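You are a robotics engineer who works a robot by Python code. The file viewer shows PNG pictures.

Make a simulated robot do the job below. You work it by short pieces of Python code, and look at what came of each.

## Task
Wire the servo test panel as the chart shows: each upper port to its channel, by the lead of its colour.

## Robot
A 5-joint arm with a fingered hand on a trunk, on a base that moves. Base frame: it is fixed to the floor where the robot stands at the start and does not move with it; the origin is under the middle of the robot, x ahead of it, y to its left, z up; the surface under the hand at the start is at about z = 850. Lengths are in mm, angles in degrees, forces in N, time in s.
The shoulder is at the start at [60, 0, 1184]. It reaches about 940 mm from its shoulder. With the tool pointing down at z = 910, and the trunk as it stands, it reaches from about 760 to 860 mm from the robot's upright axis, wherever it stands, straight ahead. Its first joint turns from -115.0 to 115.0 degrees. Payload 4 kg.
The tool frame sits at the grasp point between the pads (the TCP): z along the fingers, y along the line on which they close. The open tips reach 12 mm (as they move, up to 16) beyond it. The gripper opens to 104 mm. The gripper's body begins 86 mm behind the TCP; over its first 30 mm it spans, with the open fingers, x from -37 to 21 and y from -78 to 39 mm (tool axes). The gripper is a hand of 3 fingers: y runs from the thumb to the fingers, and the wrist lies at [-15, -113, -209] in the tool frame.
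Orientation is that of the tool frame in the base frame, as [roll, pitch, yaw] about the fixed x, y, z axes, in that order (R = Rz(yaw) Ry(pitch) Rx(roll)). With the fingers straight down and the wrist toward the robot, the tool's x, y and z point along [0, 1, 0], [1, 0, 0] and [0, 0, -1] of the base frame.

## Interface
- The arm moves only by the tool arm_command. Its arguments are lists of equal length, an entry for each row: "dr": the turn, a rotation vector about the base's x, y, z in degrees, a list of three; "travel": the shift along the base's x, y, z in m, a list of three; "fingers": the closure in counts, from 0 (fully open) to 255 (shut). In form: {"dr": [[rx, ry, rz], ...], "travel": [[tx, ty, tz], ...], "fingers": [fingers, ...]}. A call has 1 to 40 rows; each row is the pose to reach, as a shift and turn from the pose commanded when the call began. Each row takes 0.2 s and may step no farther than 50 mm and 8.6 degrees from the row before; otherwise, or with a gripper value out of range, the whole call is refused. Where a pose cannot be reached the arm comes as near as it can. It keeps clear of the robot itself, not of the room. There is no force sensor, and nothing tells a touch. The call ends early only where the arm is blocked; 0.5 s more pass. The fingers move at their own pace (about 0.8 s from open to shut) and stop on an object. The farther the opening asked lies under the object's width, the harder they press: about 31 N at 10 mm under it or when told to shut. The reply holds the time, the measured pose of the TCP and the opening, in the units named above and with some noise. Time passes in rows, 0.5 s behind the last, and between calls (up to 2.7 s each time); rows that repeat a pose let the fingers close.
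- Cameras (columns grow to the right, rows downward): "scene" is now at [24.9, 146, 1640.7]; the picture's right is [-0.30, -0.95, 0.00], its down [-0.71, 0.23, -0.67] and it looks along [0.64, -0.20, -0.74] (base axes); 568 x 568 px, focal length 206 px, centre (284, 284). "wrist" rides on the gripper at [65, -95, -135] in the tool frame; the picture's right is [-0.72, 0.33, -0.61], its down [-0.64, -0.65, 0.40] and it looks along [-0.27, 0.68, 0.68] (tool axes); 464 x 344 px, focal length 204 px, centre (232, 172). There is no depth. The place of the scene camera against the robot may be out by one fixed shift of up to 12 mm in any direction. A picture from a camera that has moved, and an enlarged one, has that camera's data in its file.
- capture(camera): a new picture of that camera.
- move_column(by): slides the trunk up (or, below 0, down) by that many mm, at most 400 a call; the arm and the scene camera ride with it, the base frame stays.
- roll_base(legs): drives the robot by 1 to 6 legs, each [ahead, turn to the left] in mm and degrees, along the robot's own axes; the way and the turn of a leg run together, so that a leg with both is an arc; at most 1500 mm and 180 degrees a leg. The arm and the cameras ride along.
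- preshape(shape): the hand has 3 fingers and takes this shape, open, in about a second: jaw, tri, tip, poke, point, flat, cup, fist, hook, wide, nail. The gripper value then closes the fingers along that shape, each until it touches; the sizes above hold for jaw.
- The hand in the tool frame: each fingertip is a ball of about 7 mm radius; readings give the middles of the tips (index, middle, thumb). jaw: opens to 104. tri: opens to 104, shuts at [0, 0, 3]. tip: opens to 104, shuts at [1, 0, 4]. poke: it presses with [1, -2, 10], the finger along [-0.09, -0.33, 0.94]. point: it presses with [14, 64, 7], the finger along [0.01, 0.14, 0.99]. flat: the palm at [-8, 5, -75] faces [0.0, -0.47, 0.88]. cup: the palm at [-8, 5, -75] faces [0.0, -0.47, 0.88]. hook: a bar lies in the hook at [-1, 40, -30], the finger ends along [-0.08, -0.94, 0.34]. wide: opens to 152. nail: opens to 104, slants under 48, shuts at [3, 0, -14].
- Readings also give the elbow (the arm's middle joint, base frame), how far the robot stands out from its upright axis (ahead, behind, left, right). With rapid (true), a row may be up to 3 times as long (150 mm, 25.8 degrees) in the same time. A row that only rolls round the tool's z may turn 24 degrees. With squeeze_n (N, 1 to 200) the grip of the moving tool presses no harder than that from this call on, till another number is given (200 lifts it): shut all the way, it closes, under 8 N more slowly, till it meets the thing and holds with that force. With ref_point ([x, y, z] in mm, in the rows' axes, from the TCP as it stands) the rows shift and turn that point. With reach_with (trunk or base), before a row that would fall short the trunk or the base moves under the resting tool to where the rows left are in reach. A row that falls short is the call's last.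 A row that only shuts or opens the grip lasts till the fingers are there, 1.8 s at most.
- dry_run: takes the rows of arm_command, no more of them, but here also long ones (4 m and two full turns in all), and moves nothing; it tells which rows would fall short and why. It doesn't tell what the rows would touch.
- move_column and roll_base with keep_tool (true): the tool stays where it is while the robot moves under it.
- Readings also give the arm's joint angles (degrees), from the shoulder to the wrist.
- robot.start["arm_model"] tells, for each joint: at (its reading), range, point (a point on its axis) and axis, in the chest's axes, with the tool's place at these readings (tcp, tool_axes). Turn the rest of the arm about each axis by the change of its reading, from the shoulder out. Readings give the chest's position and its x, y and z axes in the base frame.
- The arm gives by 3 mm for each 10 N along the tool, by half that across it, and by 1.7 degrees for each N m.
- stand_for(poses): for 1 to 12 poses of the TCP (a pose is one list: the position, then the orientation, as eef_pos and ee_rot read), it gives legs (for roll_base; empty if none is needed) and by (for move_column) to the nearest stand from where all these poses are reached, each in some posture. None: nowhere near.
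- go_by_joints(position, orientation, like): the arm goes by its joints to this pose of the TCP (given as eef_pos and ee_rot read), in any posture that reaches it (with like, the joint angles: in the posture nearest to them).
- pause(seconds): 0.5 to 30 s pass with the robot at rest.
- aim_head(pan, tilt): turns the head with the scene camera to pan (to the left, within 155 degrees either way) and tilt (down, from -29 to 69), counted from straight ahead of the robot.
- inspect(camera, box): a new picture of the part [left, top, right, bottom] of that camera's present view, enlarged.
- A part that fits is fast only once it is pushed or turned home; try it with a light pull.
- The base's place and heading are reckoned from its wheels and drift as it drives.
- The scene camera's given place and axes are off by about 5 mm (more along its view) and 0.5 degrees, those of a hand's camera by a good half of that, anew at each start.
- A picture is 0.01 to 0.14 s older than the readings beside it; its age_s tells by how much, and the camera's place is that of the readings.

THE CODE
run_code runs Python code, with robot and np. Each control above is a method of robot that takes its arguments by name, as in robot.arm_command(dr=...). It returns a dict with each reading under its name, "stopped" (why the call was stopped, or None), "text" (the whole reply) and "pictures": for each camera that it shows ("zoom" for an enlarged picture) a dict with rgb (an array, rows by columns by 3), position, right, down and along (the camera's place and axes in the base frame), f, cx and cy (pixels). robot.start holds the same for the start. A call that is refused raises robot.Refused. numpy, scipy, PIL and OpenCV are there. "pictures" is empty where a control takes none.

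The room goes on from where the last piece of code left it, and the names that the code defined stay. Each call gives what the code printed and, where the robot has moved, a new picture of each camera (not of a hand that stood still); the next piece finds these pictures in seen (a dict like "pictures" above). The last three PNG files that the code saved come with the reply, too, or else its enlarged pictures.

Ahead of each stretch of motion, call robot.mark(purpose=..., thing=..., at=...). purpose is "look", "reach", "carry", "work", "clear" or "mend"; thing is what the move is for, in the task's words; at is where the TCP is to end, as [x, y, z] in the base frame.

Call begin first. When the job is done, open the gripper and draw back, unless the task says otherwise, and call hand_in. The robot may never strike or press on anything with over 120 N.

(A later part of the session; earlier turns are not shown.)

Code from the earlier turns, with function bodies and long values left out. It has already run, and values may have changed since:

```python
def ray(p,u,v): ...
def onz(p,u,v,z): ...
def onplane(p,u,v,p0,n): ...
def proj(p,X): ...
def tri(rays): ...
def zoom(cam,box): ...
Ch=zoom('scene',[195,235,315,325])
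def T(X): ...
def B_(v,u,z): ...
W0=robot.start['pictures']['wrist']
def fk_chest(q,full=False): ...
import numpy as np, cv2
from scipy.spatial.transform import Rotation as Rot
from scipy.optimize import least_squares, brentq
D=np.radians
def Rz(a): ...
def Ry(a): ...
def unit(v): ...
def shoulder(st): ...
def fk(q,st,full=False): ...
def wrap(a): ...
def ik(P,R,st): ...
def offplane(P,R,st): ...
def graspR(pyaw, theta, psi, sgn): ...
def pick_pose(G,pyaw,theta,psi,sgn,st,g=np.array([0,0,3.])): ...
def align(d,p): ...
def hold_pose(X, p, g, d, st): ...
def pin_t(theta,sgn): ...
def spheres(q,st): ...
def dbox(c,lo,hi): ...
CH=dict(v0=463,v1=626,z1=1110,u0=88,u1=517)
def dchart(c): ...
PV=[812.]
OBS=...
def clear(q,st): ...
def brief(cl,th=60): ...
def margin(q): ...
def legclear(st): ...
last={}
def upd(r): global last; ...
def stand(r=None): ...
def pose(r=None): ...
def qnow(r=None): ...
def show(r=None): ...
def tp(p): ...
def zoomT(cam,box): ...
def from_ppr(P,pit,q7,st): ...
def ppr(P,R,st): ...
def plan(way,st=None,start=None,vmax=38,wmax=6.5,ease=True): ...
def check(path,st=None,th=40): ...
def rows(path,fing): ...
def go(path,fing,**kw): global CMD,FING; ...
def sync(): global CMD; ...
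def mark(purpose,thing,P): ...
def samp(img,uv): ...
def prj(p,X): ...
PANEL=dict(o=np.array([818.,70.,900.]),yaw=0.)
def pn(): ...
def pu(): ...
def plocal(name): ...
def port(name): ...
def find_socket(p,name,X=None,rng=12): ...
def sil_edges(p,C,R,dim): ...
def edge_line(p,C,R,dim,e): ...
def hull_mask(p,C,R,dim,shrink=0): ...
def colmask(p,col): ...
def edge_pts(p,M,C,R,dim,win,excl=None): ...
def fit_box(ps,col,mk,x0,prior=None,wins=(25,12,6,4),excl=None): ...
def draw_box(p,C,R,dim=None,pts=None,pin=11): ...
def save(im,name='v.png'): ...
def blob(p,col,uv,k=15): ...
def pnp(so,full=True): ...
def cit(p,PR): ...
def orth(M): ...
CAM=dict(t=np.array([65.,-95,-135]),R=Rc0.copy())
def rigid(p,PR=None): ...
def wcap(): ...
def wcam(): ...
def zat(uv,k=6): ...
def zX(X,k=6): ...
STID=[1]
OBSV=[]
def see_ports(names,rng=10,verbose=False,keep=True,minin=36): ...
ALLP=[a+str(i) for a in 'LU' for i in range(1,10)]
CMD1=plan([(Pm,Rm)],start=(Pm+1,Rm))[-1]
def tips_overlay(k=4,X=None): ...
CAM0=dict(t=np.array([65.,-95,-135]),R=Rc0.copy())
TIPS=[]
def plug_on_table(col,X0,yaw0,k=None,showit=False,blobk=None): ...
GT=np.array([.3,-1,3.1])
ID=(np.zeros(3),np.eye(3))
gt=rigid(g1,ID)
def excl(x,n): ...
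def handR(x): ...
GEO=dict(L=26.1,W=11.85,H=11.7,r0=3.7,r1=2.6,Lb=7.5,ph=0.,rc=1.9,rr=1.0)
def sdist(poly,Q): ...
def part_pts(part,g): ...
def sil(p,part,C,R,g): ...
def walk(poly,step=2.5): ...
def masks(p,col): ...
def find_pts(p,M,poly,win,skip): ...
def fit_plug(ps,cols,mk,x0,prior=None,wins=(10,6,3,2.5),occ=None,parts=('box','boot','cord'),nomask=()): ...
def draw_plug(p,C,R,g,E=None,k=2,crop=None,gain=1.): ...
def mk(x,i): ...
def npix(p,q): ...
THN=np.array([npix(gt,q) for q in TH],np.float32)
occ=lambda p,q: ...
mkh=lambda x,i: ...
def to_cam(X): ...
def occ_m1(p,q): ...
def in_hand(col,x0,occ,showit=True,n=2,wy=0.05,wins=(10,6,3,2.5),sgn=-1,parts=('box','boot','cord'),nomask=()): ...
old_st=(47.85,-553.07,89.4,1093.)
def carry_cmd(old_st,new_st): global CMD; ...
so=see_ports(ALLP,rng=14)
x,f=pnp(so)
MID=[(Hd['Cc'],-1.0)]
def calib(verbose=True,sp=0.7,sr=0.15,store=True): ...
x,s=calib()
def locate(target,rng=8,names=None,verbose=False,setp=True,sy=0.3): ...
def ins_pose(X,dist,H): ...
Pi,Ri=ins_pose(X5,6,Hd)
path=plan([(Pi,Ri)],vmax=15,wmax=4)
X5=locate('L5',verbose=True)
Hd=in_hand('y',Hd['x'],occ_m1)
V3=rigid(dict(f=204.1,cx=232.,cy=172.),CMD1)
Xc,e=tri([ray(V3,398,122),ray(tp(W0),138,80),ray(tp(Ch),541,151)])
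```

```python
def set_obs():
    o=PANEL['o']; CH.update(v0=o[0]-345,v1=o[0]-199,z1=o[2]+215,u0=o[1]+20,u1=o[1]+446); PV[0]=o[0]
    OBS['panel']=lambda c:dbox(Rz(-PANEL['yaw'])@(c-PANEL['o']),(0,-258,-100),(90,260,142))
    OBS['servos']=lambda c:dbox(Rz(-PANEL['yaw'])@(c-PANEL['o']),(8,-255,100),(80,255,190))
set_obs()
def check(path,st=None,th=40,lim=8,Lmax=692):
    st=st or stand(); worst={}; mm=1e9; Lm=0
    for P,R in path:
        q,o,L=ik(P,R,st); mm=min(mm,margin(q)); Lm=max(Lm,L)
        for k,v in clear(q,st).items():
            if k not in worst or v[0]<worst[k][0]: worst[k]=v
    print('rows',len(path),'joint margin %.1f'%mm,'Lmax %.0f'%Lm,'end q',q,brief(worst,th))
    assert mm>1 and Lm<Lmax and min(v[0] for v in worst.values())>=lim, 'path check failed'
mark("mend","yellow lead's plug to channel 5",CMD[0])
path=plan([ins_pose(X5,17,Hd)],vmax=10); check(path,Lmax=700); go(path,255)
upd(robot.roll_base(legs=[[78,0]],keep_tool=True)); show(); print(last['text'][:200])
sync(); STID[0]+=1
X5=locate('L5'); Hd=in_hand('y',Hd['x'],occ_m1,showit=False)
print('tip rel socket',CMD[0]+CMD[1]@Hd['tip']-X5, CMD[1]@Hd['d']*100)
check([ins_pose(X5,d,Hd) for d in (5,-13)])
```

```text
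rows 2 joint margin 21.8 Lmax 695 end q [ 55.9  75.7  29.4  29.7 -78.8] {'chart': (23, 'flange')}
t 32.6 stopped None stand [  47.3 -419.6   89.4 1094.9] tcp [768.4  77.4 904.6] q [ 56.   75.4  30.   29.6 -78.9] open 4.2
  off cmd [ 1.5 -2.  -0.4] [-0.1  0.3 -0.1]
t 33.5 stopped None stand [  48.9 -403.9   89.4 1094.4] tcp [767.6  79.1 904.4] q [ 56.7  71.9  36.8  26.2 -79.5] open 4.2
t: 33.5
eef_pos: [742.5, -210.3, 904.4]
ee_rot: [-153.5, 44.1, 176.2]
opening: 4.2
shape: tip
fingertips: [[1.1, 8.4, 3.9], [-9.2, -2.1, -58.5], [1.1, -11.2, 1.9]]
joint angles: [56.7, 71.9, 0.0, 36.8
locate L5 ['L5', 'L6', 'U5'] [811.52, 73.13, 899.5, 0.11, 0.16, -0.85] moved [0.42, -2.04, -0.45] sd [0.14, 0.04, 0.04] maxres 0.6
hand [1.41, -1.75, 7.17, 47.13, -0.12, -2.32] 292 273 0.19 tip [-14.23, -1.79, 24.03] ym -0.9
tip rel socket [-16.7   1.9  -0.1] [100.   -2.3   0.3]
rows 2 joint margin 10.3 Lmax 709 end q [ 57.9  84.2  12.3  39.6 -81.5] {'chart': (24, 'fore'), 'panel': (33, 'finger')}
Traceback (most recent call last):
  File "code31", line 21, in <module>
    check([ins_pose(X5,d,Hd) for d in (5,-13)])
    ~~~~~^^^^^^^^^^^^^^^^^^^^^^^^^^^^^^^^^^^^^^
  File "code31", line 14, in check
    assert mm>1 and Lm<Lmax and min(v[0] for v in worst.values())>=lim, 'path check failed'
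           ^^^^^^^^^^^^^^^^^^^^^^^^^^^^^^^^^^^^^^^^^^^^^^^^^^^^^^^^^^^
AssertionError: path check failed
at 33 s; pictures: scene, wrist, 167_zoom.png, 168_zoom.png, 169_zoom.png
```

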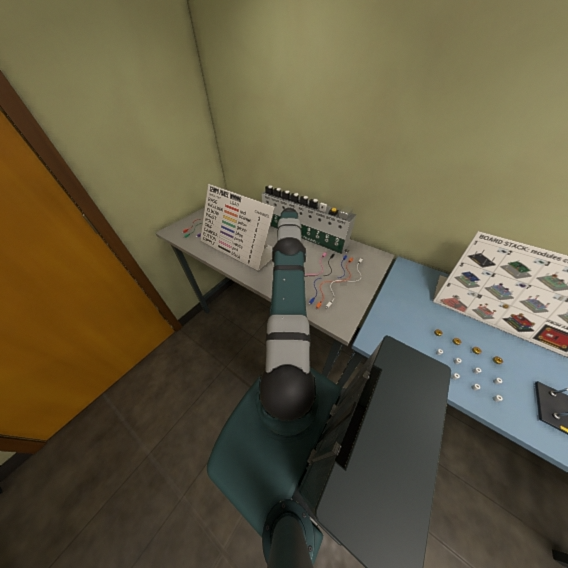

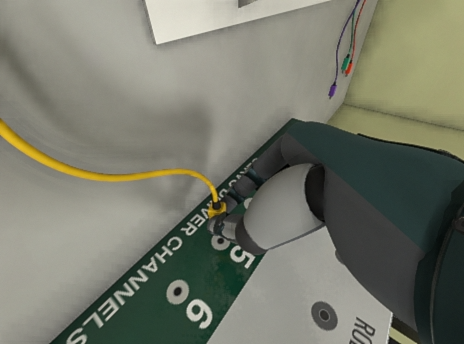

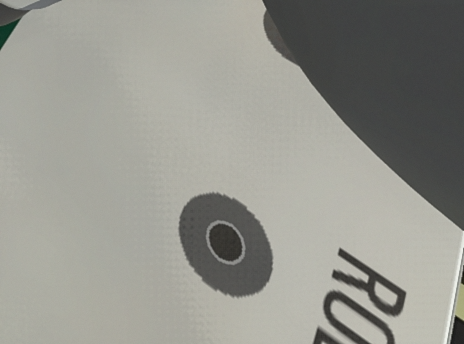

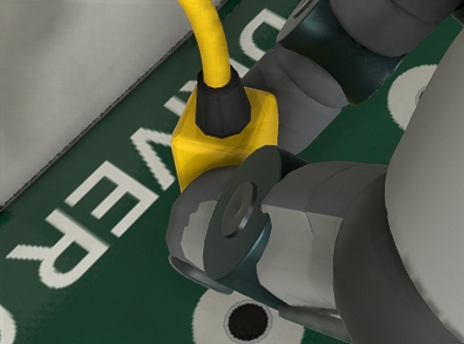

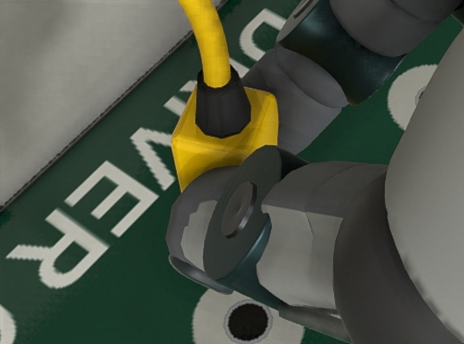

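```python
print(last['text'][-250:])
def roll(legs):
    """drive with the arm at rest; the commanded pose rides along"""
    global CMD
    q=ik(*CMD,stand())[0]; o=stand(); upd(robot.roll_base(legs=legs)); show(); carry_cmd(o,stand()); STID[0]+=1
    if last['stopped']: print('STOPPED',last['stopped'])
def ride(PR,a,b):
    M=Rz(b[2]-a[2]); pa=np.array([a[0],a[1],a[3]]); pb=np.array([b[0],b[1],b[3]]); return pb+M@(PR[0]-pa),M@PR[1]
st=stand(); st2=(st[0]+62*np.cos(D(st[2])),st[1]+62*np.sin(D(st[2])),st[2],st[3])
tgt=hold_pose(X5-pn()*14,pn(),Hd['tip'],Hd['d'],st2)
check([hold_pose(X5-pn()*d,pn(),Hd['tip'],Hd['d'],st2) for d in (14,-13)],st2,lim=5)
path=plan([ride(tgt,st2,st)],vmax=25); check(path); go(path,255)
roll([[62,0]])
X5=locate('L5'); Hd=in_hand('y',Hd['x'],occ_m1)
print('tip rel socket',CMD[0]+CMD[1]@Hd['tip']-X5, CMD[1]@Hd['d']*100)
check([ins_pose(X5,d,Hd) for d in (5,-13)],lim=5)
```

```text
, heading: [-106.5, -389.7, 67.9]
stands out: [555.0, 286.0, 326.0, 730.0]
chest position: [-103.9, -393.4, 1094.4]
chest axes: [[0.379, 0.9254, 0.0001], [-0.9254, 0.379, 0.0002], [0.0002, -0.0001, 1.0]]
head pan, tilt: [-55.1, 47.9]
cut short: leg 1
rows 2 joint margin 33.4 Lmax 684 end q [ 61.4  72.2  35.4  30.5 -86.3] {'chart': (10, 'fore'), 'panel': (24, 'finger')}
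rows 5 joint margin 37.9 Lmax 678 end q [ 60.5  64.4  50.8  22.4 -85.1] {'chart': (28, 'flange')}
t 34.7 stopped None stand [  48.9 -404.2   89.4 1094.4] tcp [770.   15.1 904.8] q [ 60.5  64.5  50.5  22.7 -85.1] open 4.2
  off cmd [ 0.3 -0.7  0.6] [-0. -0.  0.]
t 36.1 stopped None stand [  49.6 -340.9   89.5 1093.3] tcp [769.8  78.6 905.3] q [ 60.5  64.5  50.3  22.8 -85.1] open 4.2
cmd-meas [-0.1  1.6 -2.2]
locate L5 ['L6', 'U5'] [811.53, 74.35, 897.58, -0.0, -0.0, -0.98] moved [0.01, 1.22, -1.92] sd [0.25, 0.05, 0.04] maxres 0.0
hand [1.22, -1.79, 7.27, 46.5, -0.96, -2.94] 291 276 0.26 tip [-14.61, -2.17, 23.95] ym -0.9
tip rel socket [-14.5   1.3   1.3] [100.   -2.5   1.6]
rows 2 joint margin 29.8 Lmax 688 end q [ 61.4  73.9  31.8  33.7 -87. ] {'chart': (10, 'fore'), 'panel': (24, 'finger')}
at 36 s; pictures: scene, wrist, hand.png
```

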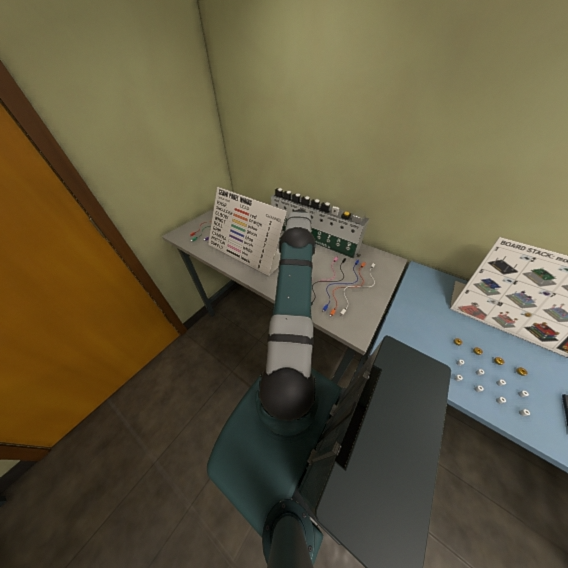

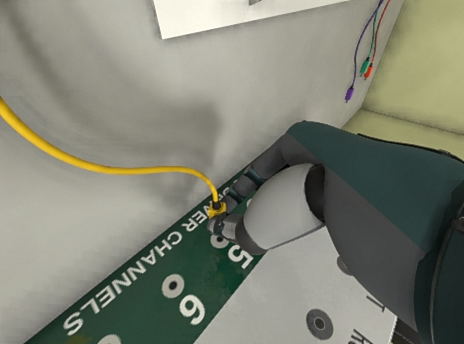

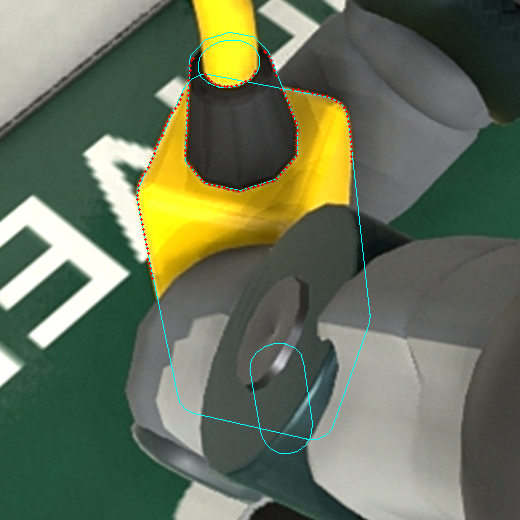

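```python
def rel(X,H):
    r_=Rz(-PANEL['yaw'])@(CMD[0]+CMD[1]@H['tip']-X); d_=Rz(-PANEL['yaw'])@CMD[1]@H['d']
    print('tip rel socket',r_.round(2).tolist(),'dir err',np.degrees(d_[1:]).round(1).tolist()); return r_
mark("work","yellow lead's plug into channel 5",ins_pose(X5,-10,Hd)[0])
path=plan([ins_pose(X5,3.5,Hd)],vmax=6); check(path,lim=5); go(path,255)
X5=locate('L5'); Hd=in_hand('y',Hd['x'],occ_m1,showit=False); rel(X5,Hd)
path=[ins_pose(X5,d,Hd) for d in (1.5,-1,-3,-5)]; go(path,255)
X5b=locate('L5',setp=False); Hd2=in_hand('y',Hd['x'],occ_m1); rel(X5b,Hd2)
```

```text
rows 4 joint margin 41.3 Lmax 673 end q [ 60.9  68.   43.3  27.8 -86.2] {'chart': (8, 'fore')}
t 37.3 stopped None stand [  49.6 -340.8   89.5 1093.3] tcp [779.6  77.3 904.2] q [ 60.9  68.   43.   28.2 -86.1] open 4.2
  off cmd [-1.1 -1.6  2. ] [ 0.   0.2 -0.2]
locate L5 ['L6', 'U5'] [812.31, 73.97, 897.55, -0.02, -0.0, -0.98] moved [0.78, -0.37, -0.03] sd [0.25, 0.05, 0.04] maxres 0.0
hand [1.38, -1.58, 7.39, 47.35, -0.04, -2.1] 298 285 0.16 tip [-14.21, -1.6, 24.31] ym -0.9
tip rel socket [-4.31, 0.65, -0.7] dir err [0.5, -1.2]
t 38.4 stopped None stand [  49.6 -343.    89.5 1094.3] tcp [787.6  77.9 906.1] q [ 61.2  69.   41.6  27.2 -85.8] open 4.2
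  off cmd [-2.3 -0.3  3.7] [ 0.1  0.1 -0.3]
locate L5 ['L6', 'U5'] [814.51, 74.07, 896.36, -0.1, -0.02, -0.95] moved [2.2, 0.09, -1.19] sd [0.24, 0.05, 0.04] maxres 0.0
hand [2.08, -2.06, 6.69, 47.29, -3.0, -1.39] 304 291 0.17 tip [-13.49, -3.26, 23.56] ym -0.9
tip rel socket [1.77, -1.66, 1.85] dir err [-2.7, 1.3]
at 38 s; pictures: scene, wrist, hand.png
```

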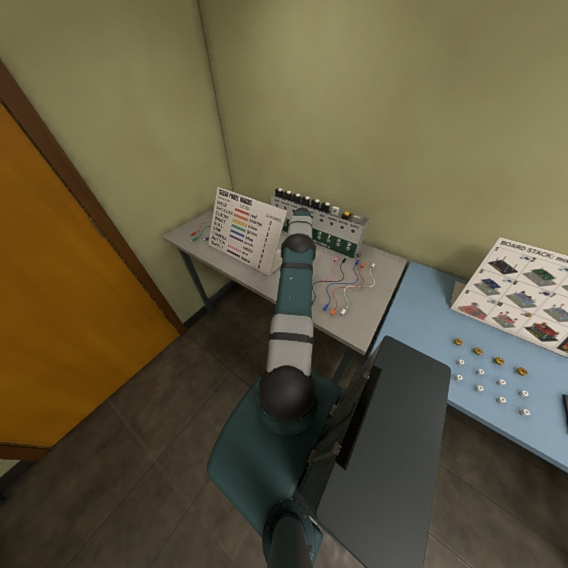

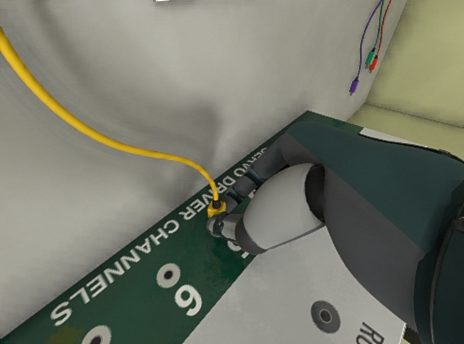

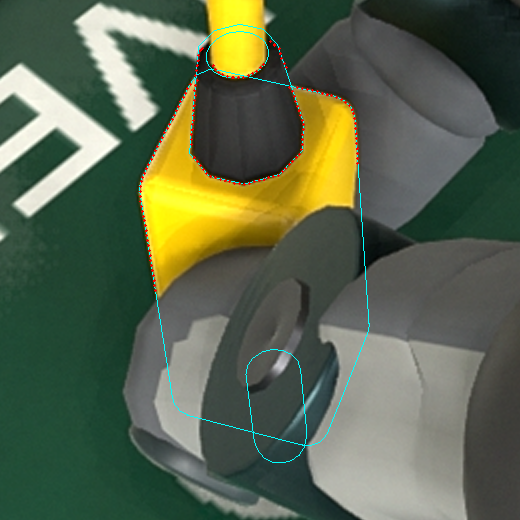

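```python
mark("mend","yellow lead's plug into channel 5",ins_pose(X5,-10,Hd)[0])
Xn=np.array([X5[0],X5b[1],X5b[2]]); Hm=dict(tip=Hd2['tip'],d=unit(Hd2['d']+Hd['d']))
path=[ins_pose(X5,-1.5,Hd),ins_pose(Xn,0,Hm),ins_pose(Xn,0,Hm)]; go(path,255)
X5c=locate('L5',setp=False); Hd3=in_hand('y',Hd2['x'],occ_m1); rel(X5c,Hd3); print(last['fingertips'])
```

```text
t 39.1 stopped None stand [  50.3 -343.2   89.5 1094.4] tcp [786.8  76.7 902.5] q [ 61.1  69.3  40.9  28.5 -87.3] open 4.2
  off cmd [ 0.9 -2.7  1.8] [ 0.1 -0.3 -0.3]
locate L5 ['L6', 'U5'] [811.52, 75.87, 895.93, -0.12, -0.03, -0.94] moved [-0.79, 1.9, -1.63] sd [0.24, 0.05, 0.04] maxres 0.0
hand [1.41, -2.05, 7.23, 44.56, -3.84, -1.64] 301 278 0.2 tip [-14.94, -3.58, 23.33] ym -0.9
tip rel socket [1.64, -1.54, 1.67] dir err [-0.9, 3.5]
[[1.1, 8.4, 3.9], [-9.2, -2.1, -58.5], [1.1, -11.2, 1.9]]
at 39 s; pictures: scene, wrist, hand.png
```

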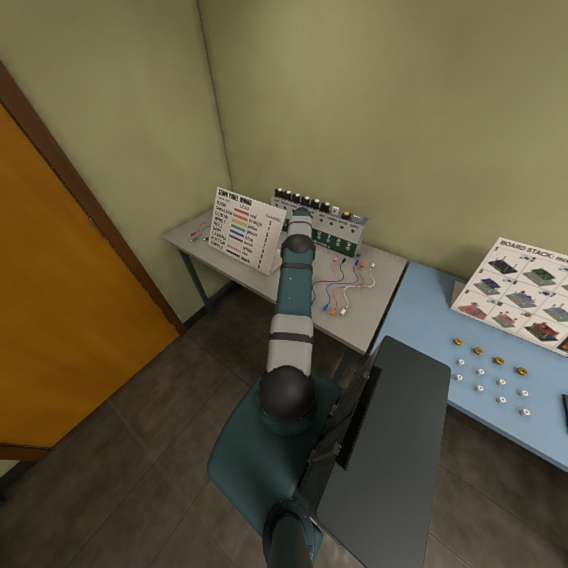

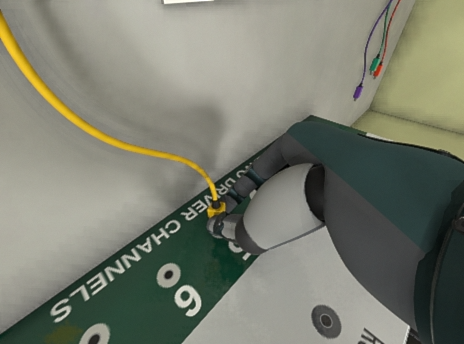

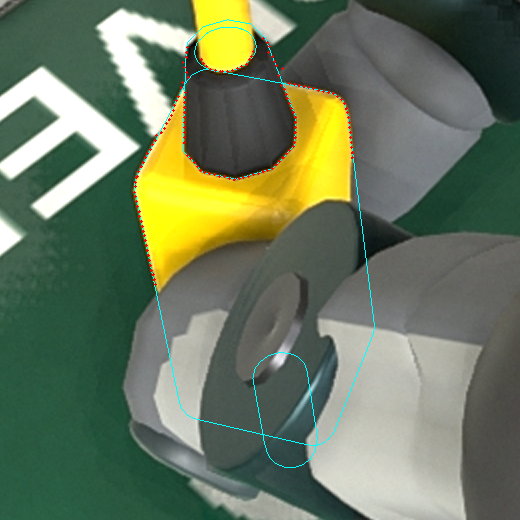

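```python
mark("work","yellow lead's plug into channel 5",ins_pose(X5,-10,Hd)[0])
Hm=dict(tip=(Hd2['tip']+Hd3['tip'])/2,d=unit(Hd2['d']+Hd3['d']))
Xs=np.array([X5[0],X5b[1]-1.6,X5b[2]+1.7])
path=[ins_pose(Xs,d,Hm) for d in (-2,-4,-6,-7.5)]; go(path,255)
X5c=locate('L5',setp=False); Hd4=in_hand('y',Hd3['x'],occ_m1); rel(X5c,Hd4); print(last['fingertips'])
```

```text
t 40.2 stopped None stand [  49.2 -342.9   89.6 1094.3] tcp [789.4  77.2 905.3] q [ 61.3  74.9  28.5  38.8 -89.1] open 4.7
  off cmd [-3.6 -0.   2.7] [0.  0.1 0. ]
locate L5 ['L6', 'L7', 'U5'] [815.36, 72.73, 896.21, 0.14, -0.09, -1.02] moved [3.05, -1.24, -1.34] sd [0.18, 0.03, 0.03] maxres 0.2
hand [2.8, -1.4, 6.93, 46.28, -6.58, 2.96] 309 287 0.17 tip [-12.99, -4.03, 23.44] ym -0.8
tip rel socket [3.63, -1.31, 1.38] dir err [-3.0, 1.2]
[[1.1, 8.4, 3.9], [-9.2, -2.1, -58.5], [3.0, -11.1, 2.2]]
at 40 s; pictures: scene, wrist, hand.png
```

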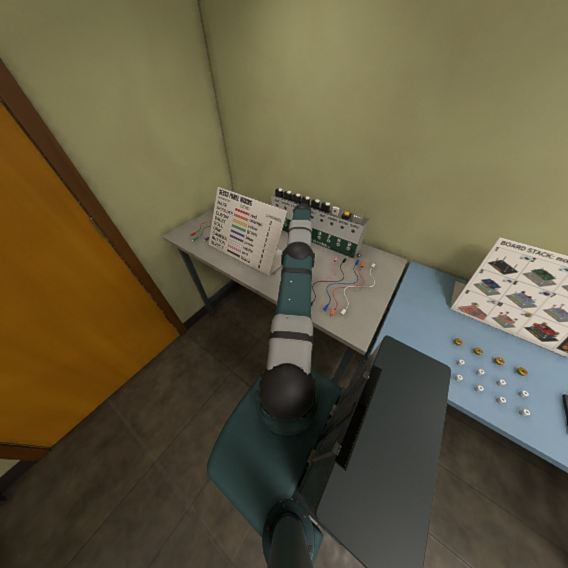

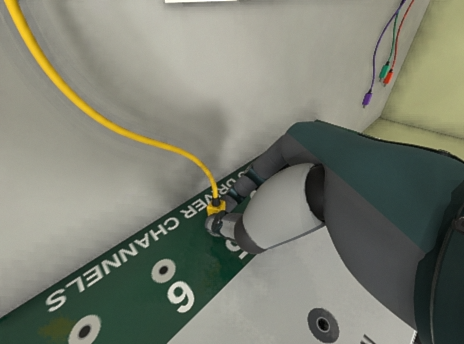

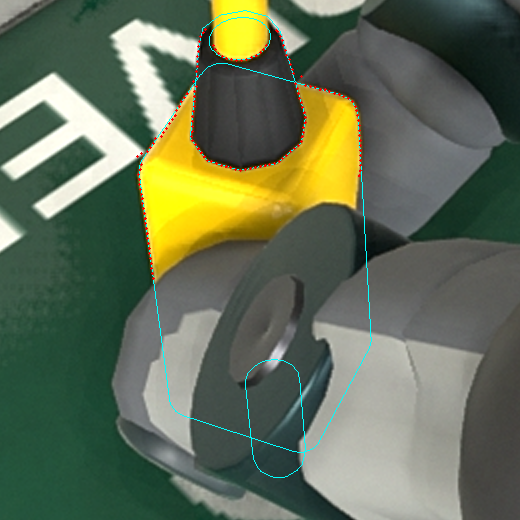

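```python
path=[ins_pose(Xs,d,Hm) for d in (-9.5,-11.5,-12)]; check(path,lim=0,Lmax=697); go(path,255)
X5c=locate('L5',setp=False); Hd5=in_hand('y',Hd4['x'],occ_m1); rel(X5c,Hd5); print(last['fingertips'])
```

```text
rows 3 joint margin 17.2 Lmax 697 end q [ 61.4  79.9  19.2  43.  -89.4] {'chart': (20, 'fore'), 'panel': (26, 'finger')}
t 41.1 stopped None stand [  47.2 -341.9   89.5 1093.6] tcp [794.4  78.1 905.3] q [ 61.4  79.3  19.9  43.3 -89.2] open 4.7
  off cmd [-3.1  0.9  2.7] [-0.2  0.4 -0.2]
locate L5 ['L6', 'L7', 'U5'] [815.33, 73.01, 895.96, 0.08, -0.13, -0.93] moved [3.02, -0.96, -1.59] sd [0.18, 0.03, 0.03] maxres 0.2
hand [3.08, -1.72, 6.47, 46.48, -5.78, 1.71] 316 300 0.19 tip [-12.68, -4.04, 23.06] ym -0.8
tip rel socket [7.68, -1.61, 1.69] dir err [-2.3, 0.6]
[[1.1, 8.4, 3.9], [-9.2, -2.1, -58.5], [3.0, -11.1, 2.2]]
at 41 s; pictures: scene, wrist, hand.png
```

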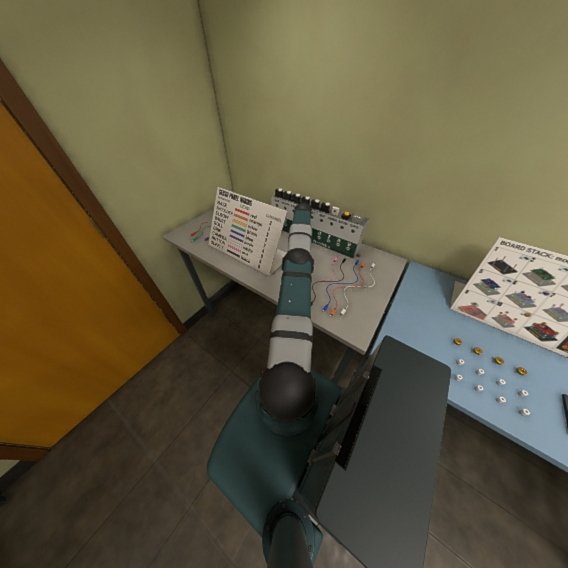

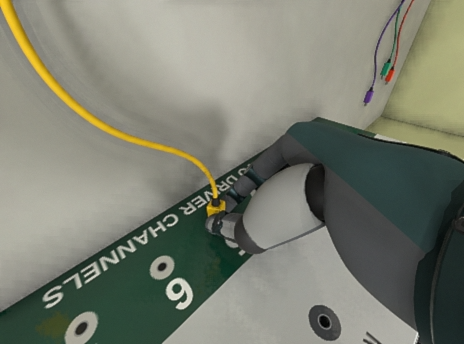

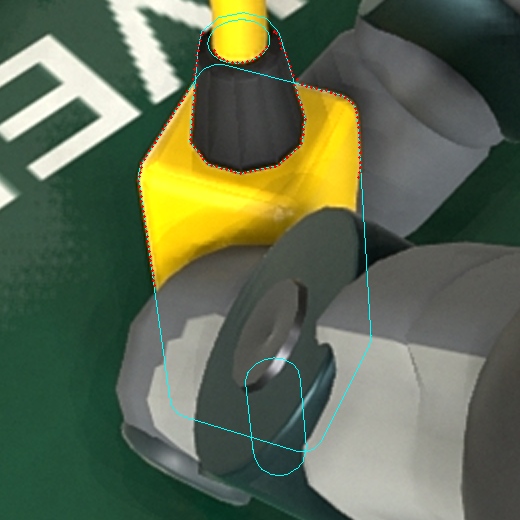

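```python
pp_=unit(pn()+np.array([0,0,-np.tan(D(1.5))]))
path=[hold_pose(Xs-pn()*d,p_,Hm['tip'],Hm['d'],stand()) for d,p_ in ((-14,unit(pn()+pp_)),(-16,pp_),(-16,pp_))]; check(path,lim=0,Lmax=698.5); go(path,255)
X5c=locate('L5',setp=False); Hd6=in_hand('y',Hd5['x'],occ_m1); rel(X5c,Hd6); print(last['fingertips'])
```

```text
rows 3 joint margin 10.3 Lmax 708 end q [ 61.6  83.   12.3  48.6 -89.7] {'chart': (20, 'fore'), 'panel': (28, 'finger')}
Traceback (most recent call last):
  File "code37", line 3, in <module>
    path=[hold_pose(Xs-pn()*d,p_,Hm['tip'],Hm['d'],stand()) for d,p_ in ((-14,unit(pn()+pp_)),(-16,pp_),(-16,pp_))]; check(path,lim=0,Lmax=698.5); go(path,255)
                                                                                                                     ~~~~~^^^^^^^^^^^^^^^^^^^^^^^
  File "code31", line 14, in check
    assert mm>1 and Lm<Lmax and min(v[0] for v in worst.values())>=lim, 'path check failed'
           ^^^^^^^^^^^^^^^^^^^^^^^^^^^^^^^^^^^^^^^^^^^^^^^^^^^^^^^^^^^
AssertionError: path check failed
at 41 s; pictures: none, as the robot has not moved
```

```python
for dy in (-1,0,1):
  for dz in (0,1,2):
    p_=unit(pn()+pu()*np.tan(D(dy))+np.array([0,0,np.tan(D(dz))])); P,R=hold_pose(Xs+pn()*16,p_,Hm['tip'],Hm['d'],stand()); q,o,L=ik(P,R,stand())
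    print(dy,dz,round(L,1),q,Rot.from_matrix(R@CMD[1].T).as_rotvec(degrees=True))
```

```text
-1 0 701.3 [ 61.6  83.4  12.3  46.1 -88.4] [ 0.7 -0.  -1. ]
-1 1 697.3 [ 61.6  80.8  17.8  41.9 -88.5] [ 1.2 -1.  -1. ]
-1 2 693.4 [ 61.6  77.1  25.6  36.7 -88.5] [ 1.7 -2.  -1. ]
0 0 701.9 [ 61.6  83.4  12.3  46.5 -89.7] [-0.2  0.   0. ]
0 1 697.9 [ 61.6  82.3  14.8  43.9 -89.7] [ 0.3 -1.   0. ]
0 2 694.0 [ 61.6  77.6  24.6  37.7 -89.7] [ 0.8 -2.   0. ]
1 0 702.4 [ 61.6  83.4  12.3  47.  -91. ] [-1.1  0.   1. ]
1 1 698.5 [ 61.6  83.6  12.3  45.6 -91. ] [-0.6 -1.   1. ]
1 2 694.6 [ 61.6  78.   23.7  38.6 -91. ] [-0.1 -2.   1. ]
at 41 s; pictures: none, as the robot has not moved
```

```python
pp_=unit(pn()+np.array([0,0,np.tan(D(1.5))]))
path=[hold_pose(Xs-pn()*d,p_,Hm['tip'],Hm['d'],stand()) for d,p_ in ((-14,unit(pn()+pp_)),(-16,pp_),(-16,pp_))]; check(path,lim=0,Lmax=698.5); go(path,255)
X5c=locate('L5',setp=False); Hd6=in_hand('y',Hd5['x'],occ_m1); rel(X5c,Hd6); print(last['fingertips'])
```

```text
rows 3 joint margin 16.5 Lmax 697 end q [ 61.6  79.2  21.2  40.1 -89.7] {'chart': (21, 'fore'), 'panel': (22, 'finger')}
t 41.7 stopped None stand [  45.7 -342.1   89.6 1093.1] tcp [796.   76.8 905.1] q [ 61.5  77.3  24.4  39.5 -89.6] open 4.8
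  off cmd [-5.4 -0.3  3.2] [-0.2  0.6  0.1]
locate L5 ['L6', 'L7', 'U5'] [817.69, 72.66, 895.58, 0.28, -0.29, -1.15] moved [5.38, -1.32, -1.98] sd [0.18, 0.03, 0.03] maxres 0.5
hand [4.34, -2.15, 5.05, 47.14, -5.84, 1.31] 320 305 0.21 tip [-11.22, -4.49, 21.82] ym -0.6
tip rel socket [7.46, -1.87, 2.08] dir err [-2.7, 1.5]
[[1.1, 8.4, 3.9], [-9.2, -2.1, -58.5], [4.3, -10.6, 1.9]]
at 42 s; pictures: scene, wrist, hand.png
```

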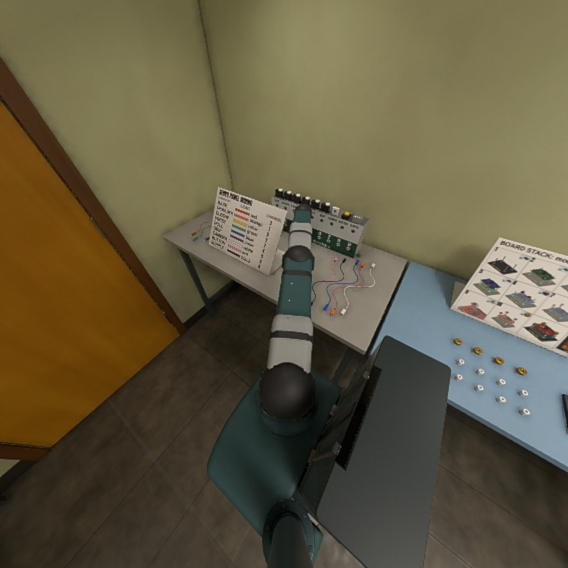

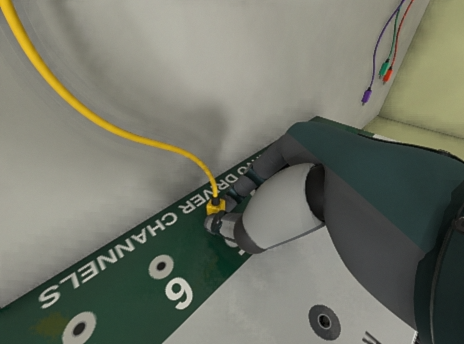

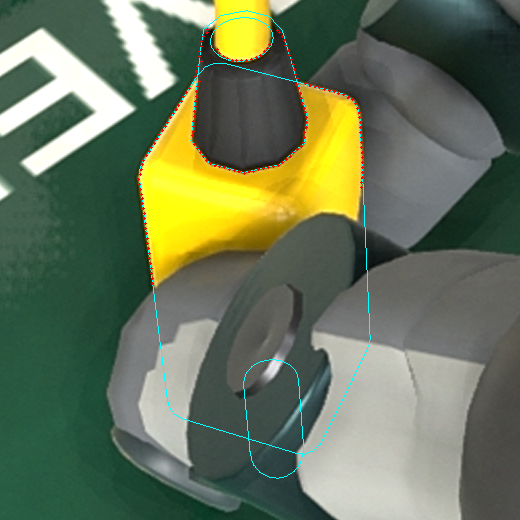

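```python
SEAT=[dict(H=Hd5,X=None),dict(H=Hd6,X=X5c.copy(),PR=CMD,yaw=PANEL['yaw'])]
mark("work","light pull on yellow lead's plug",ins_pose(Xs,-5.5,Hm)[0])
path=[ins_pose(Xs,d,Hm) for d in (-12,-8,-5.5)]; go(path,255)
X5c=locate('L5',setp=False); Hd7=in_hand('y',Hd5['x'],occ_m1); rel(X5c,Hd7); print(last['fingertips'])
SEAT.append(dict(H=Hd7,X=X5c.copy(),PR=CMD,yaw=PANEL['yaw']))
for s in SEAT[1:]:
    p=rigid(s['H']['pic'],s['PR']); R_=s['PR'][1]@s['H']['R']; e0=Rot.from_matrix(R_).as_euler('ZYX',degrees=True); C0=s['PR'][0]+s['PR'][1]@s['H']['C']
    def mk(x,i):
        b=x[6]; g=dict(GEO,L=26+2*b,W=GEO['W']+2*b,H=GEO['H']+2*b,rr=GEO['rr']+b,r0=GEO['r0']-x[7],r1=GEO['r1']-x[7],rc=GEO['rc']+x[7])
        return s['X']-pn()*13+x[:3],Rot.from_euler('ZYX',x[3:6],degrees=True).as_matrix(),g
    x,inf=fit_plug([p],'y',mk,np.r_[C0-s['X']+pn()*13,e0,0,0],prior=lambda x:[x[0]*10],occ=occ_m1,wins=(5,3,2.5)); print(x.round(2).tolist(),inf['n'],inf['inl'],inf['med'],'los',unit(C0-p['position']).round(2).tolist())
```

```text
t 42.9 stopped None stand [  50.  -341.3   89.5 1093.6] tcp [792.3  76.8 903.7] q [ 61.3  74.9  28.6  38.4 -89.3] open 4.2
  off cmd [ 1.3 -0.5  1.1] [ 0.1 -0.2  0.1]
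locate L5 ['L6', 'L7', 'U5'] [810.1, 74.07, 897.32, -0.04, 0.08, -1.04] moved [-2.22, 0.1, -0.23] sd [0.18, 0.03, 0.03] maxres 0.1
hand [2.01, -1.65, 6.81, 43.31, -4.76, 0.69] 311 290 0.17 tip [-14.67, -3.56, 22.53] ym -0.8
tip rel socket [7.4, -1.26, 1.67] dir err [0.0, 2.9]
[[1.1, 8.4, 3.9], [-9.2, -2.1, -58.5], [1.8, -11.1, 2.5]]
[-0.0, 0.4, -0.23, -3.74, -1.61, -26.68, 0.16, -0.07] 161 157 0.22 los [0.79, 0.34, -0.51]
[-0.0, -0.05, -1.37, -0.94, -2.86, -27.23, 0.16, -0.09] 155 145 0.16 los [0.78, 0.34, -0.53]
at 43 s; pictures: scene, wrist, hand.png
```

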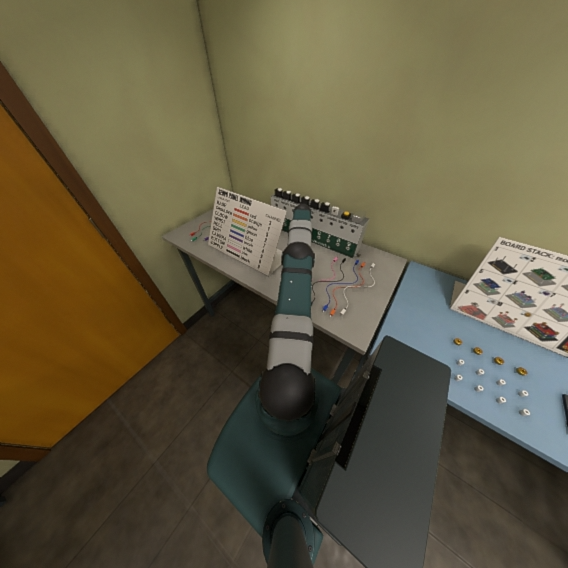

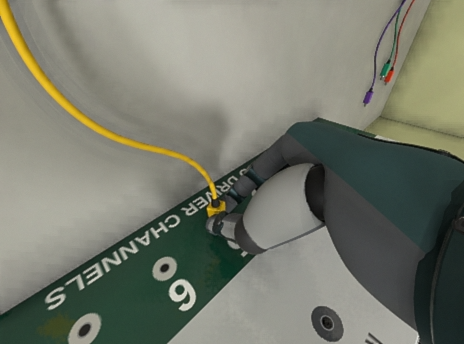

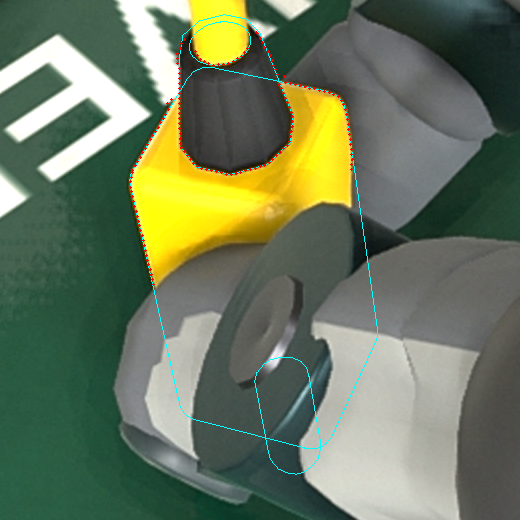

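```python
def shift(PR,dv,st=None):
    st=st or stand(); k=ppr(*PR,st); P=PR[0]+np.array(dv); return P,from_ppr(P,k[3],k[4],st)
mark("clear","yellow lead's plug",CMD[0]+[-45,-15,45])
P0c=CMD
a=ins_pose(Xs,-7.5,Hm); b=shift(a,-a[1][:,2]*25); c_=shift(a,[-45,-18,42])
path=[a,a]+plan([b,c_],start=a,vmax=18); check(path,lim=5)
go(path,194)
X5=locate('L5')
p=zX(X5-pn()*13,5)
def mk(x,i): return X5-pn()*13+x[:3],Rot.from_euler('ZYX',x[3:6],degrees=True).as_matrix(),GEO
save(draw_plug(p,*mk(np.array([0,0,0,-1,0,-27]),0)))
```

```text
rows 9 joint margin 26.4 Lmax 691 end q [ 60.8  56.5  57.5  28.  -89.3] {'chart': (2, 'fore'), 'panel': (30, 'finger')}
Traceback (most recent call last):
  File "code41", line 7, in <module>
    path=[a,a]+plan([b,c_],start=a,vmax=18); check(path,lim=5)
                                             ~~~~~^^^^^^^^^^^^
  File "code31", line 14, in check
    assert mm>1 and Lm<Lmax and min(v[0] for v in worst.values())>=lim, 'path check failed'
           ^^^^^^^^^^^^^^^^^^^^^^^^^^^^^^^^^^^^^^^^^^^^^^^^^^^^^^^^^^^
AssertionError: path check failed
at 43 s; pictures: none, as the robot has not moved
```

```python
b=shift(a,-a[1][:,2]*18+[0,-4,0]); c_=shift(a,[-40,-45,42])
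path=[a,a]+plan([b,c_],start=a,vmax=18); check(path,lim=5)
go(path,194)
X5=locate('L5')
p=zX(X5-pn()*13,5)
def mk(x,i): return X5-pn()*13+x[:3],Rot.from_euler('ZYX',x[3:6],degrees=True).as_matrix(),GEO
save(draw_plug(p,*mk(np.array([0,0,0,-1,0,-27]),0)))
```

```text
rows 9 joint margin 26.4 Lmax 691 end q [ 62.8  55.   60.4  26.7 -89.3] {'chart': (9, 'fore'), 'panel': (30, 'finger')}
t 45.0 stopped None stand [  49.8 -341.3   89.5 1093.6] tcp [752.9  32.1 945.4] q [ 62.9  55.1  60.1  26.9 -89.4] open 27.2
  off cmd [-0.1 -0.2  0.8] [-0.1  0.   0. ]
locate L5 ['L5', 'L6', 'L7', 'L8', 'U5', 'U6'] [812.18, 73.95, 898.39, 0.14, 0.01, -1.12] moved [-0.13, -0.02, 0.84] sd [0.12, 0.03, 0.06] maxres 0.3
at 45 s; pictures: scene, wrist, v.png
```

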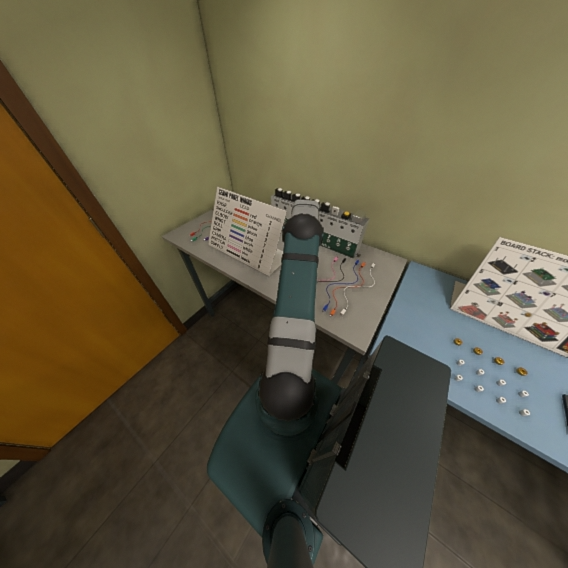

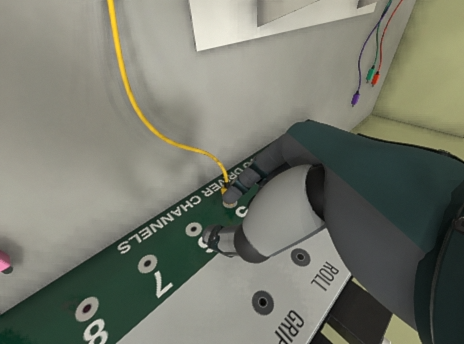

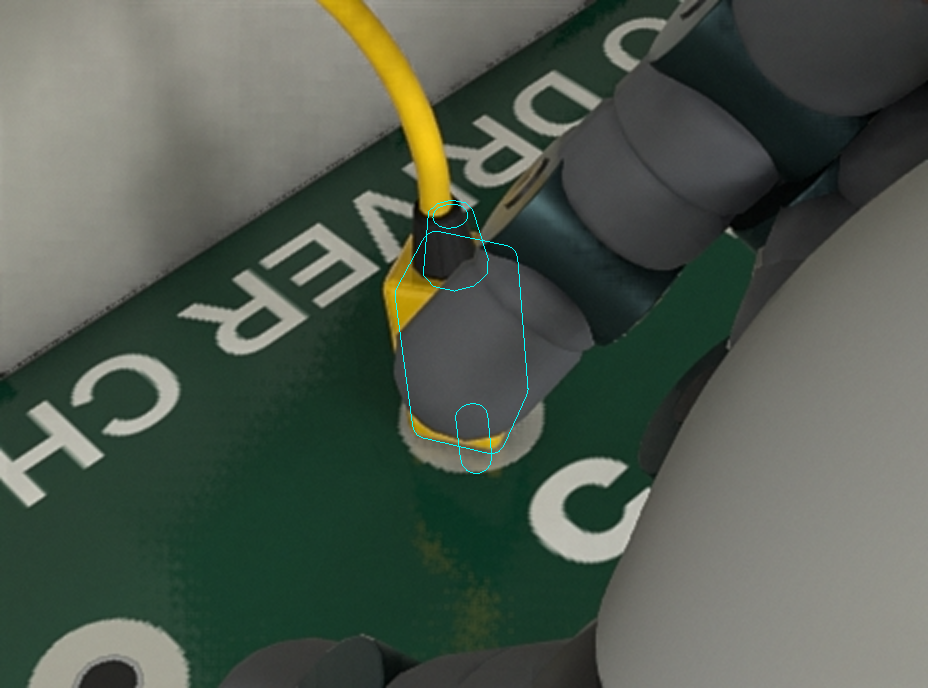

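```python
def pf(v,u,z=-44.): return PANEL['o']+Rz(PANEL['yaw'])@np.array([v,u,z])
def topf(X): return Rz(-PANEL['yaw'])@(np.array(X)-PANEL['o'])
# the seated plug showed the in-hand depth estimate to be 3 mm short: put that into the camera calibration
Cc=MID[0][0]; MID=[(Cc*(1+3.0/np.linalg.norm(Cc)),-1.0)]
x,s=calib(); X5=locate('L5'); set_obs()
def roll(legs):
    global CMD
    o=stand(); upd(robot.roll_base(legs=[[float(a),float(b)] for a,b in legs])); show(); n=stand(); CMD=ride(CMD,o,(n[0],n[1],n[2],o[3])); STID[0]+=1
    if last['stopped']: print('STOPPED',last['stopped'])
def fwd(st,d): return (st[0]+d*np.cos(D(st[2])),st[1]+d*np.sin(D(st[2])),st[2],st[3])
Gp=pf(-65,-190.4)
for d in (-260,-290,-320,-350):
    s2=fwd(stand(),d); P,R,m=pick_pose(Gp+[0,0,2],-1,48,4,-1,s2,GT); q,o,L=ik(P,R,s2); print(d,round(m,1),round(L),q)
```

```text
cam [-1.82, 2.51, 2.02, 0.12, 0.03, 0.33] views 5 rms 0.49 panel [810.62, 73.2, 899.33, -1.05]
locate L5 ['L5', 'L6', 'L7', 'L8', 'U5', 'U6'] [810.65, 73.27, 899.46, 0.12, -0.02, -1.06] moved [-1.53, -0.68, 1.07] sd [0.12, 0.03, 0.06] maxres 0.2
-260 -9.0 641 [ 56.   66.6  58.9  -0.4 -65. ]
-290 -7.3 657 [ 54.3  70.2  51.7   3.3 -65. ]
-320 -5.7 674 [ 52.7  74.8  42.3   8.  -65. ]
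-350 -4.1 692 [ 51.1  82.2  27.6  15.4 -65. ]
at 45 s; pictures: 323_zoom.png, 324_zoom.png, 325_zoom.png
```

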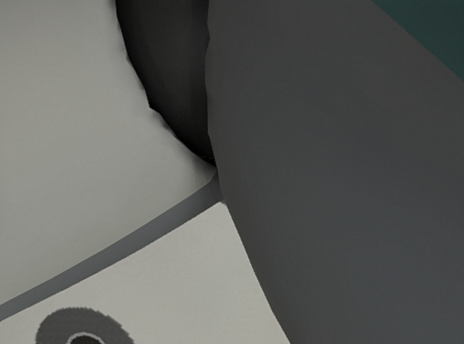

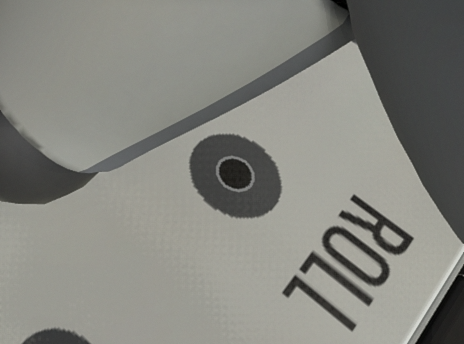

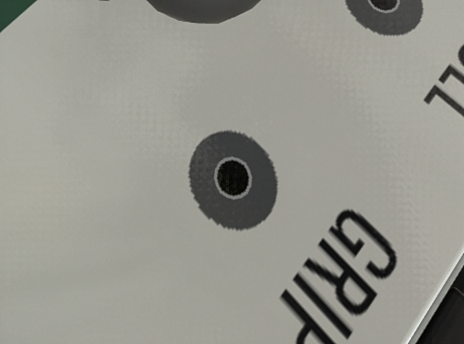

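```python
mark("reach","pink lead's plug",Gp)
roll([[-305,0]])
Pl,Rl,m=pick_pose(Gp+[-8,-3,36],-1,48,4,-1,stand(),GT)
path=plan([(Pl,Rl)],vmax=30); check(path); go(path,194)
locate('L9',rng=14); set_obs()
DIM=np.array([26.,11.9,11.9]); RR_=1.6
def plug_on_table(col,X0,yaw0,k=None,showit=True,blobk=None,occ=None,useblob=True,nomask=(),parts=('box','boot'),wins=(12,6,3,2.5)):
    zt=PANEL['o'][2]-50; W=wcam(); d=(X0-W['position'])@W['along']; k=k or float(np.clip(d/48,2,6))
    p=zX(X0,k); X=onz(p,*blob(p,col,prj(p,X0),blobk or int(p['f']/d*8)|1),zt+6) if useblob else X0
    mk=lambda x,i:(np.array([x[0],x[1],zt+6+x[3]]),Rot.from_euler('ZYX',[x[2],x[4],x[5]],degrees=True).as_matrix(),GEO)
    x,inf=fit_plug([p],col,mk,[X[0],X[1],yaw0,0,0,0],prior=lambda x:[(x[3]-.2)*6,x[4]*2,x[5]*2],parts=parts,occ=occ,nomask=nomask,wins=wins)
    print('plug',col,x.round(2).tolist(),inf['n'],inf['inl'],inf['med'],'panel frame',topf(mk(x,0)[0]))
    if showit: save(draw_plug(p,*mk(x,0),inf['E'][0],k=2,crop=260),'plug.png')
    return mk(x,0)[0],x[2]
Cp,yw=plug_on_table('p',pf(-65,-190.4),-1)
```

```text
t 47.3 stopped None stand [  47.2 -648.3   89.6 1093.8] tcp [ 750.9 -275.7  945.1] q [ 62.9  55.1  60.   27.  -89.4] open 27.5
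rows 8 joint margin 49.9 Lmax 656 end q [ 53.3  66.8  52.4   5.8 -65. ] {}
t 49.3 stopped None stand [  47.2 -647.9   89.6 1093.8] tcp [ 733.7 -117.3  894.7] q [ 53.4  66.9  52.1   6.1 -65. ] open 27.5
  off cmd [1.5 0.1 1. ] [-0.1  0.1 -0.1]
locate L9 ['L1', 'L2', 'L3', 'L4', 'L9', 'U1', 'U2', 'U3', 'U8', 'U9'] [805.93, -145.38, 898.81, 0.01, -0.01, -0.87] moved [-0.63, 1.31, -0.66] sd [0.16, 0.05, 0.04] maxres 0.7
plug p [743.74, -115.46, -0.99, 0.27, -0.19, -0.11] 139 131 0.13 panel frame [ -62.6 -191.   -43.7]
at 49 s; pictures: scene, wrist, plug.png
```

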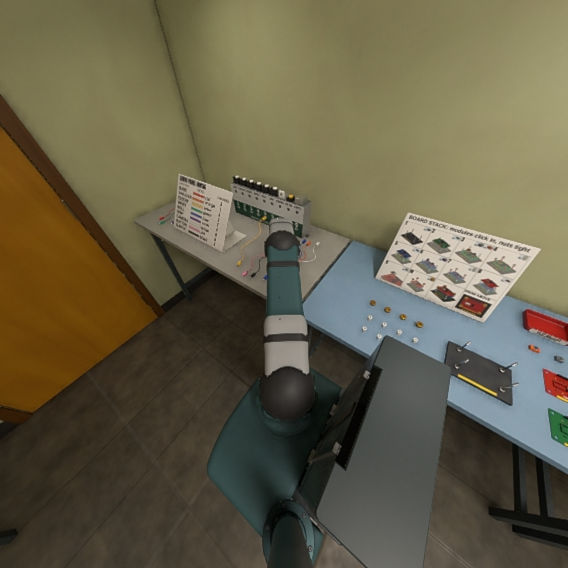

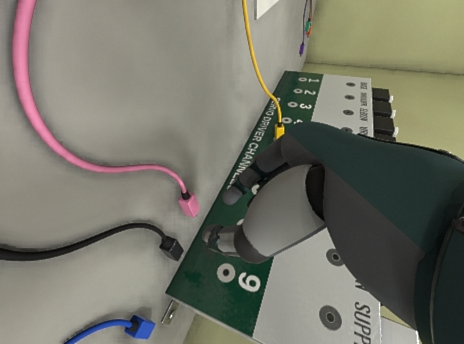

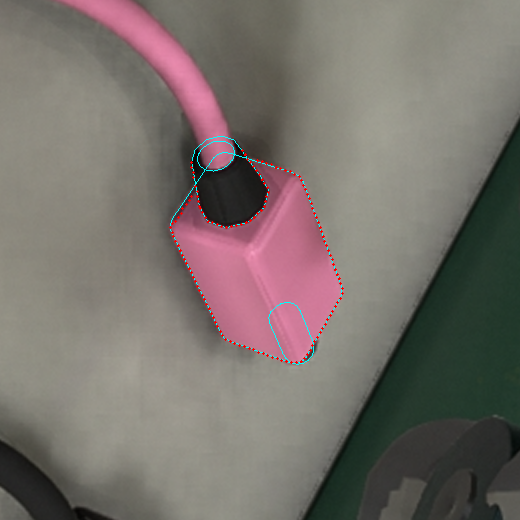

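```python
py=zX(port('L5')-pn()*13,6); 
mk=lambda x,i:(port('L5')-pn()*13+x[:3],Rot.from_euler('ZYX',x[3:6],degrees=True).as_matrix(),GEO)
x,inf=fit_plug([py],'y',mk,[0,0,0,-1,0,-27],prior=lambda x:[(x[1]+13*D(x[3]+1))*3]); print('yellow seat',x.round(2).tolist(),inf['n'],inf['inl'])
save(draw_plug(py,*mk(x,0),inf['E'][0],k=3,crop=260),'seat.png')
def grab(Cp,yw,th,psi,sgn,back=1.5,up=2.0,cnt=203,lift=None,side=0.,lim=8):
    st=stand(); G=Cp+Rz(yw)@np.array([-back,side,up])
    Pg,Rg,m=pick_pose(G,yw,th,psi,sgn,st,GT); print('mis %.1f'%m)
    Pa,Ra,_=pick_pose(G+[0,0,16],yw,th,psi,sgn,st,GT)
    path=plan([(Pa,Ra),(Pg,Rg)],vmax=12); check(path,lim=lim)
    go(path+[path[-1]],cnt); print(last['fingertips'])
    im=tips_overlay(4)
    return (Pg,Rg),im
mark("reach","pink lead's plug",Cp)
PRg,im=grab(Cp,yw,48,4,-1); save(im)
```

```text
yellow seat [-1.2, -0.53, -0.91, 1.03, -2.62, -29.33] 103 99
mis -6.4
rows 6 joint margin 44.6 Lmax 667 end q [ 53.5  72.7  46.6   5.8 -65. ] {'table': (19, 'finger')}
t 50.8 stopped None stand [  46.9 -648.    89.6 1093.9] tcp [ 740.3 -113.6  863.1] q [ 53.5  72.6  46.4   5.9 -65. ] open 19.5
  off cmd [-0.   0.4  3.8] [ 0.  -0.2 -0. ]
[[-0.1, 17.8, 3.2], [-8.5, -4.7, -47.6], [0.4, -18.9, 3.1]]
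at 51 s; pictures: scene, wrist, seat.png, v.png
```

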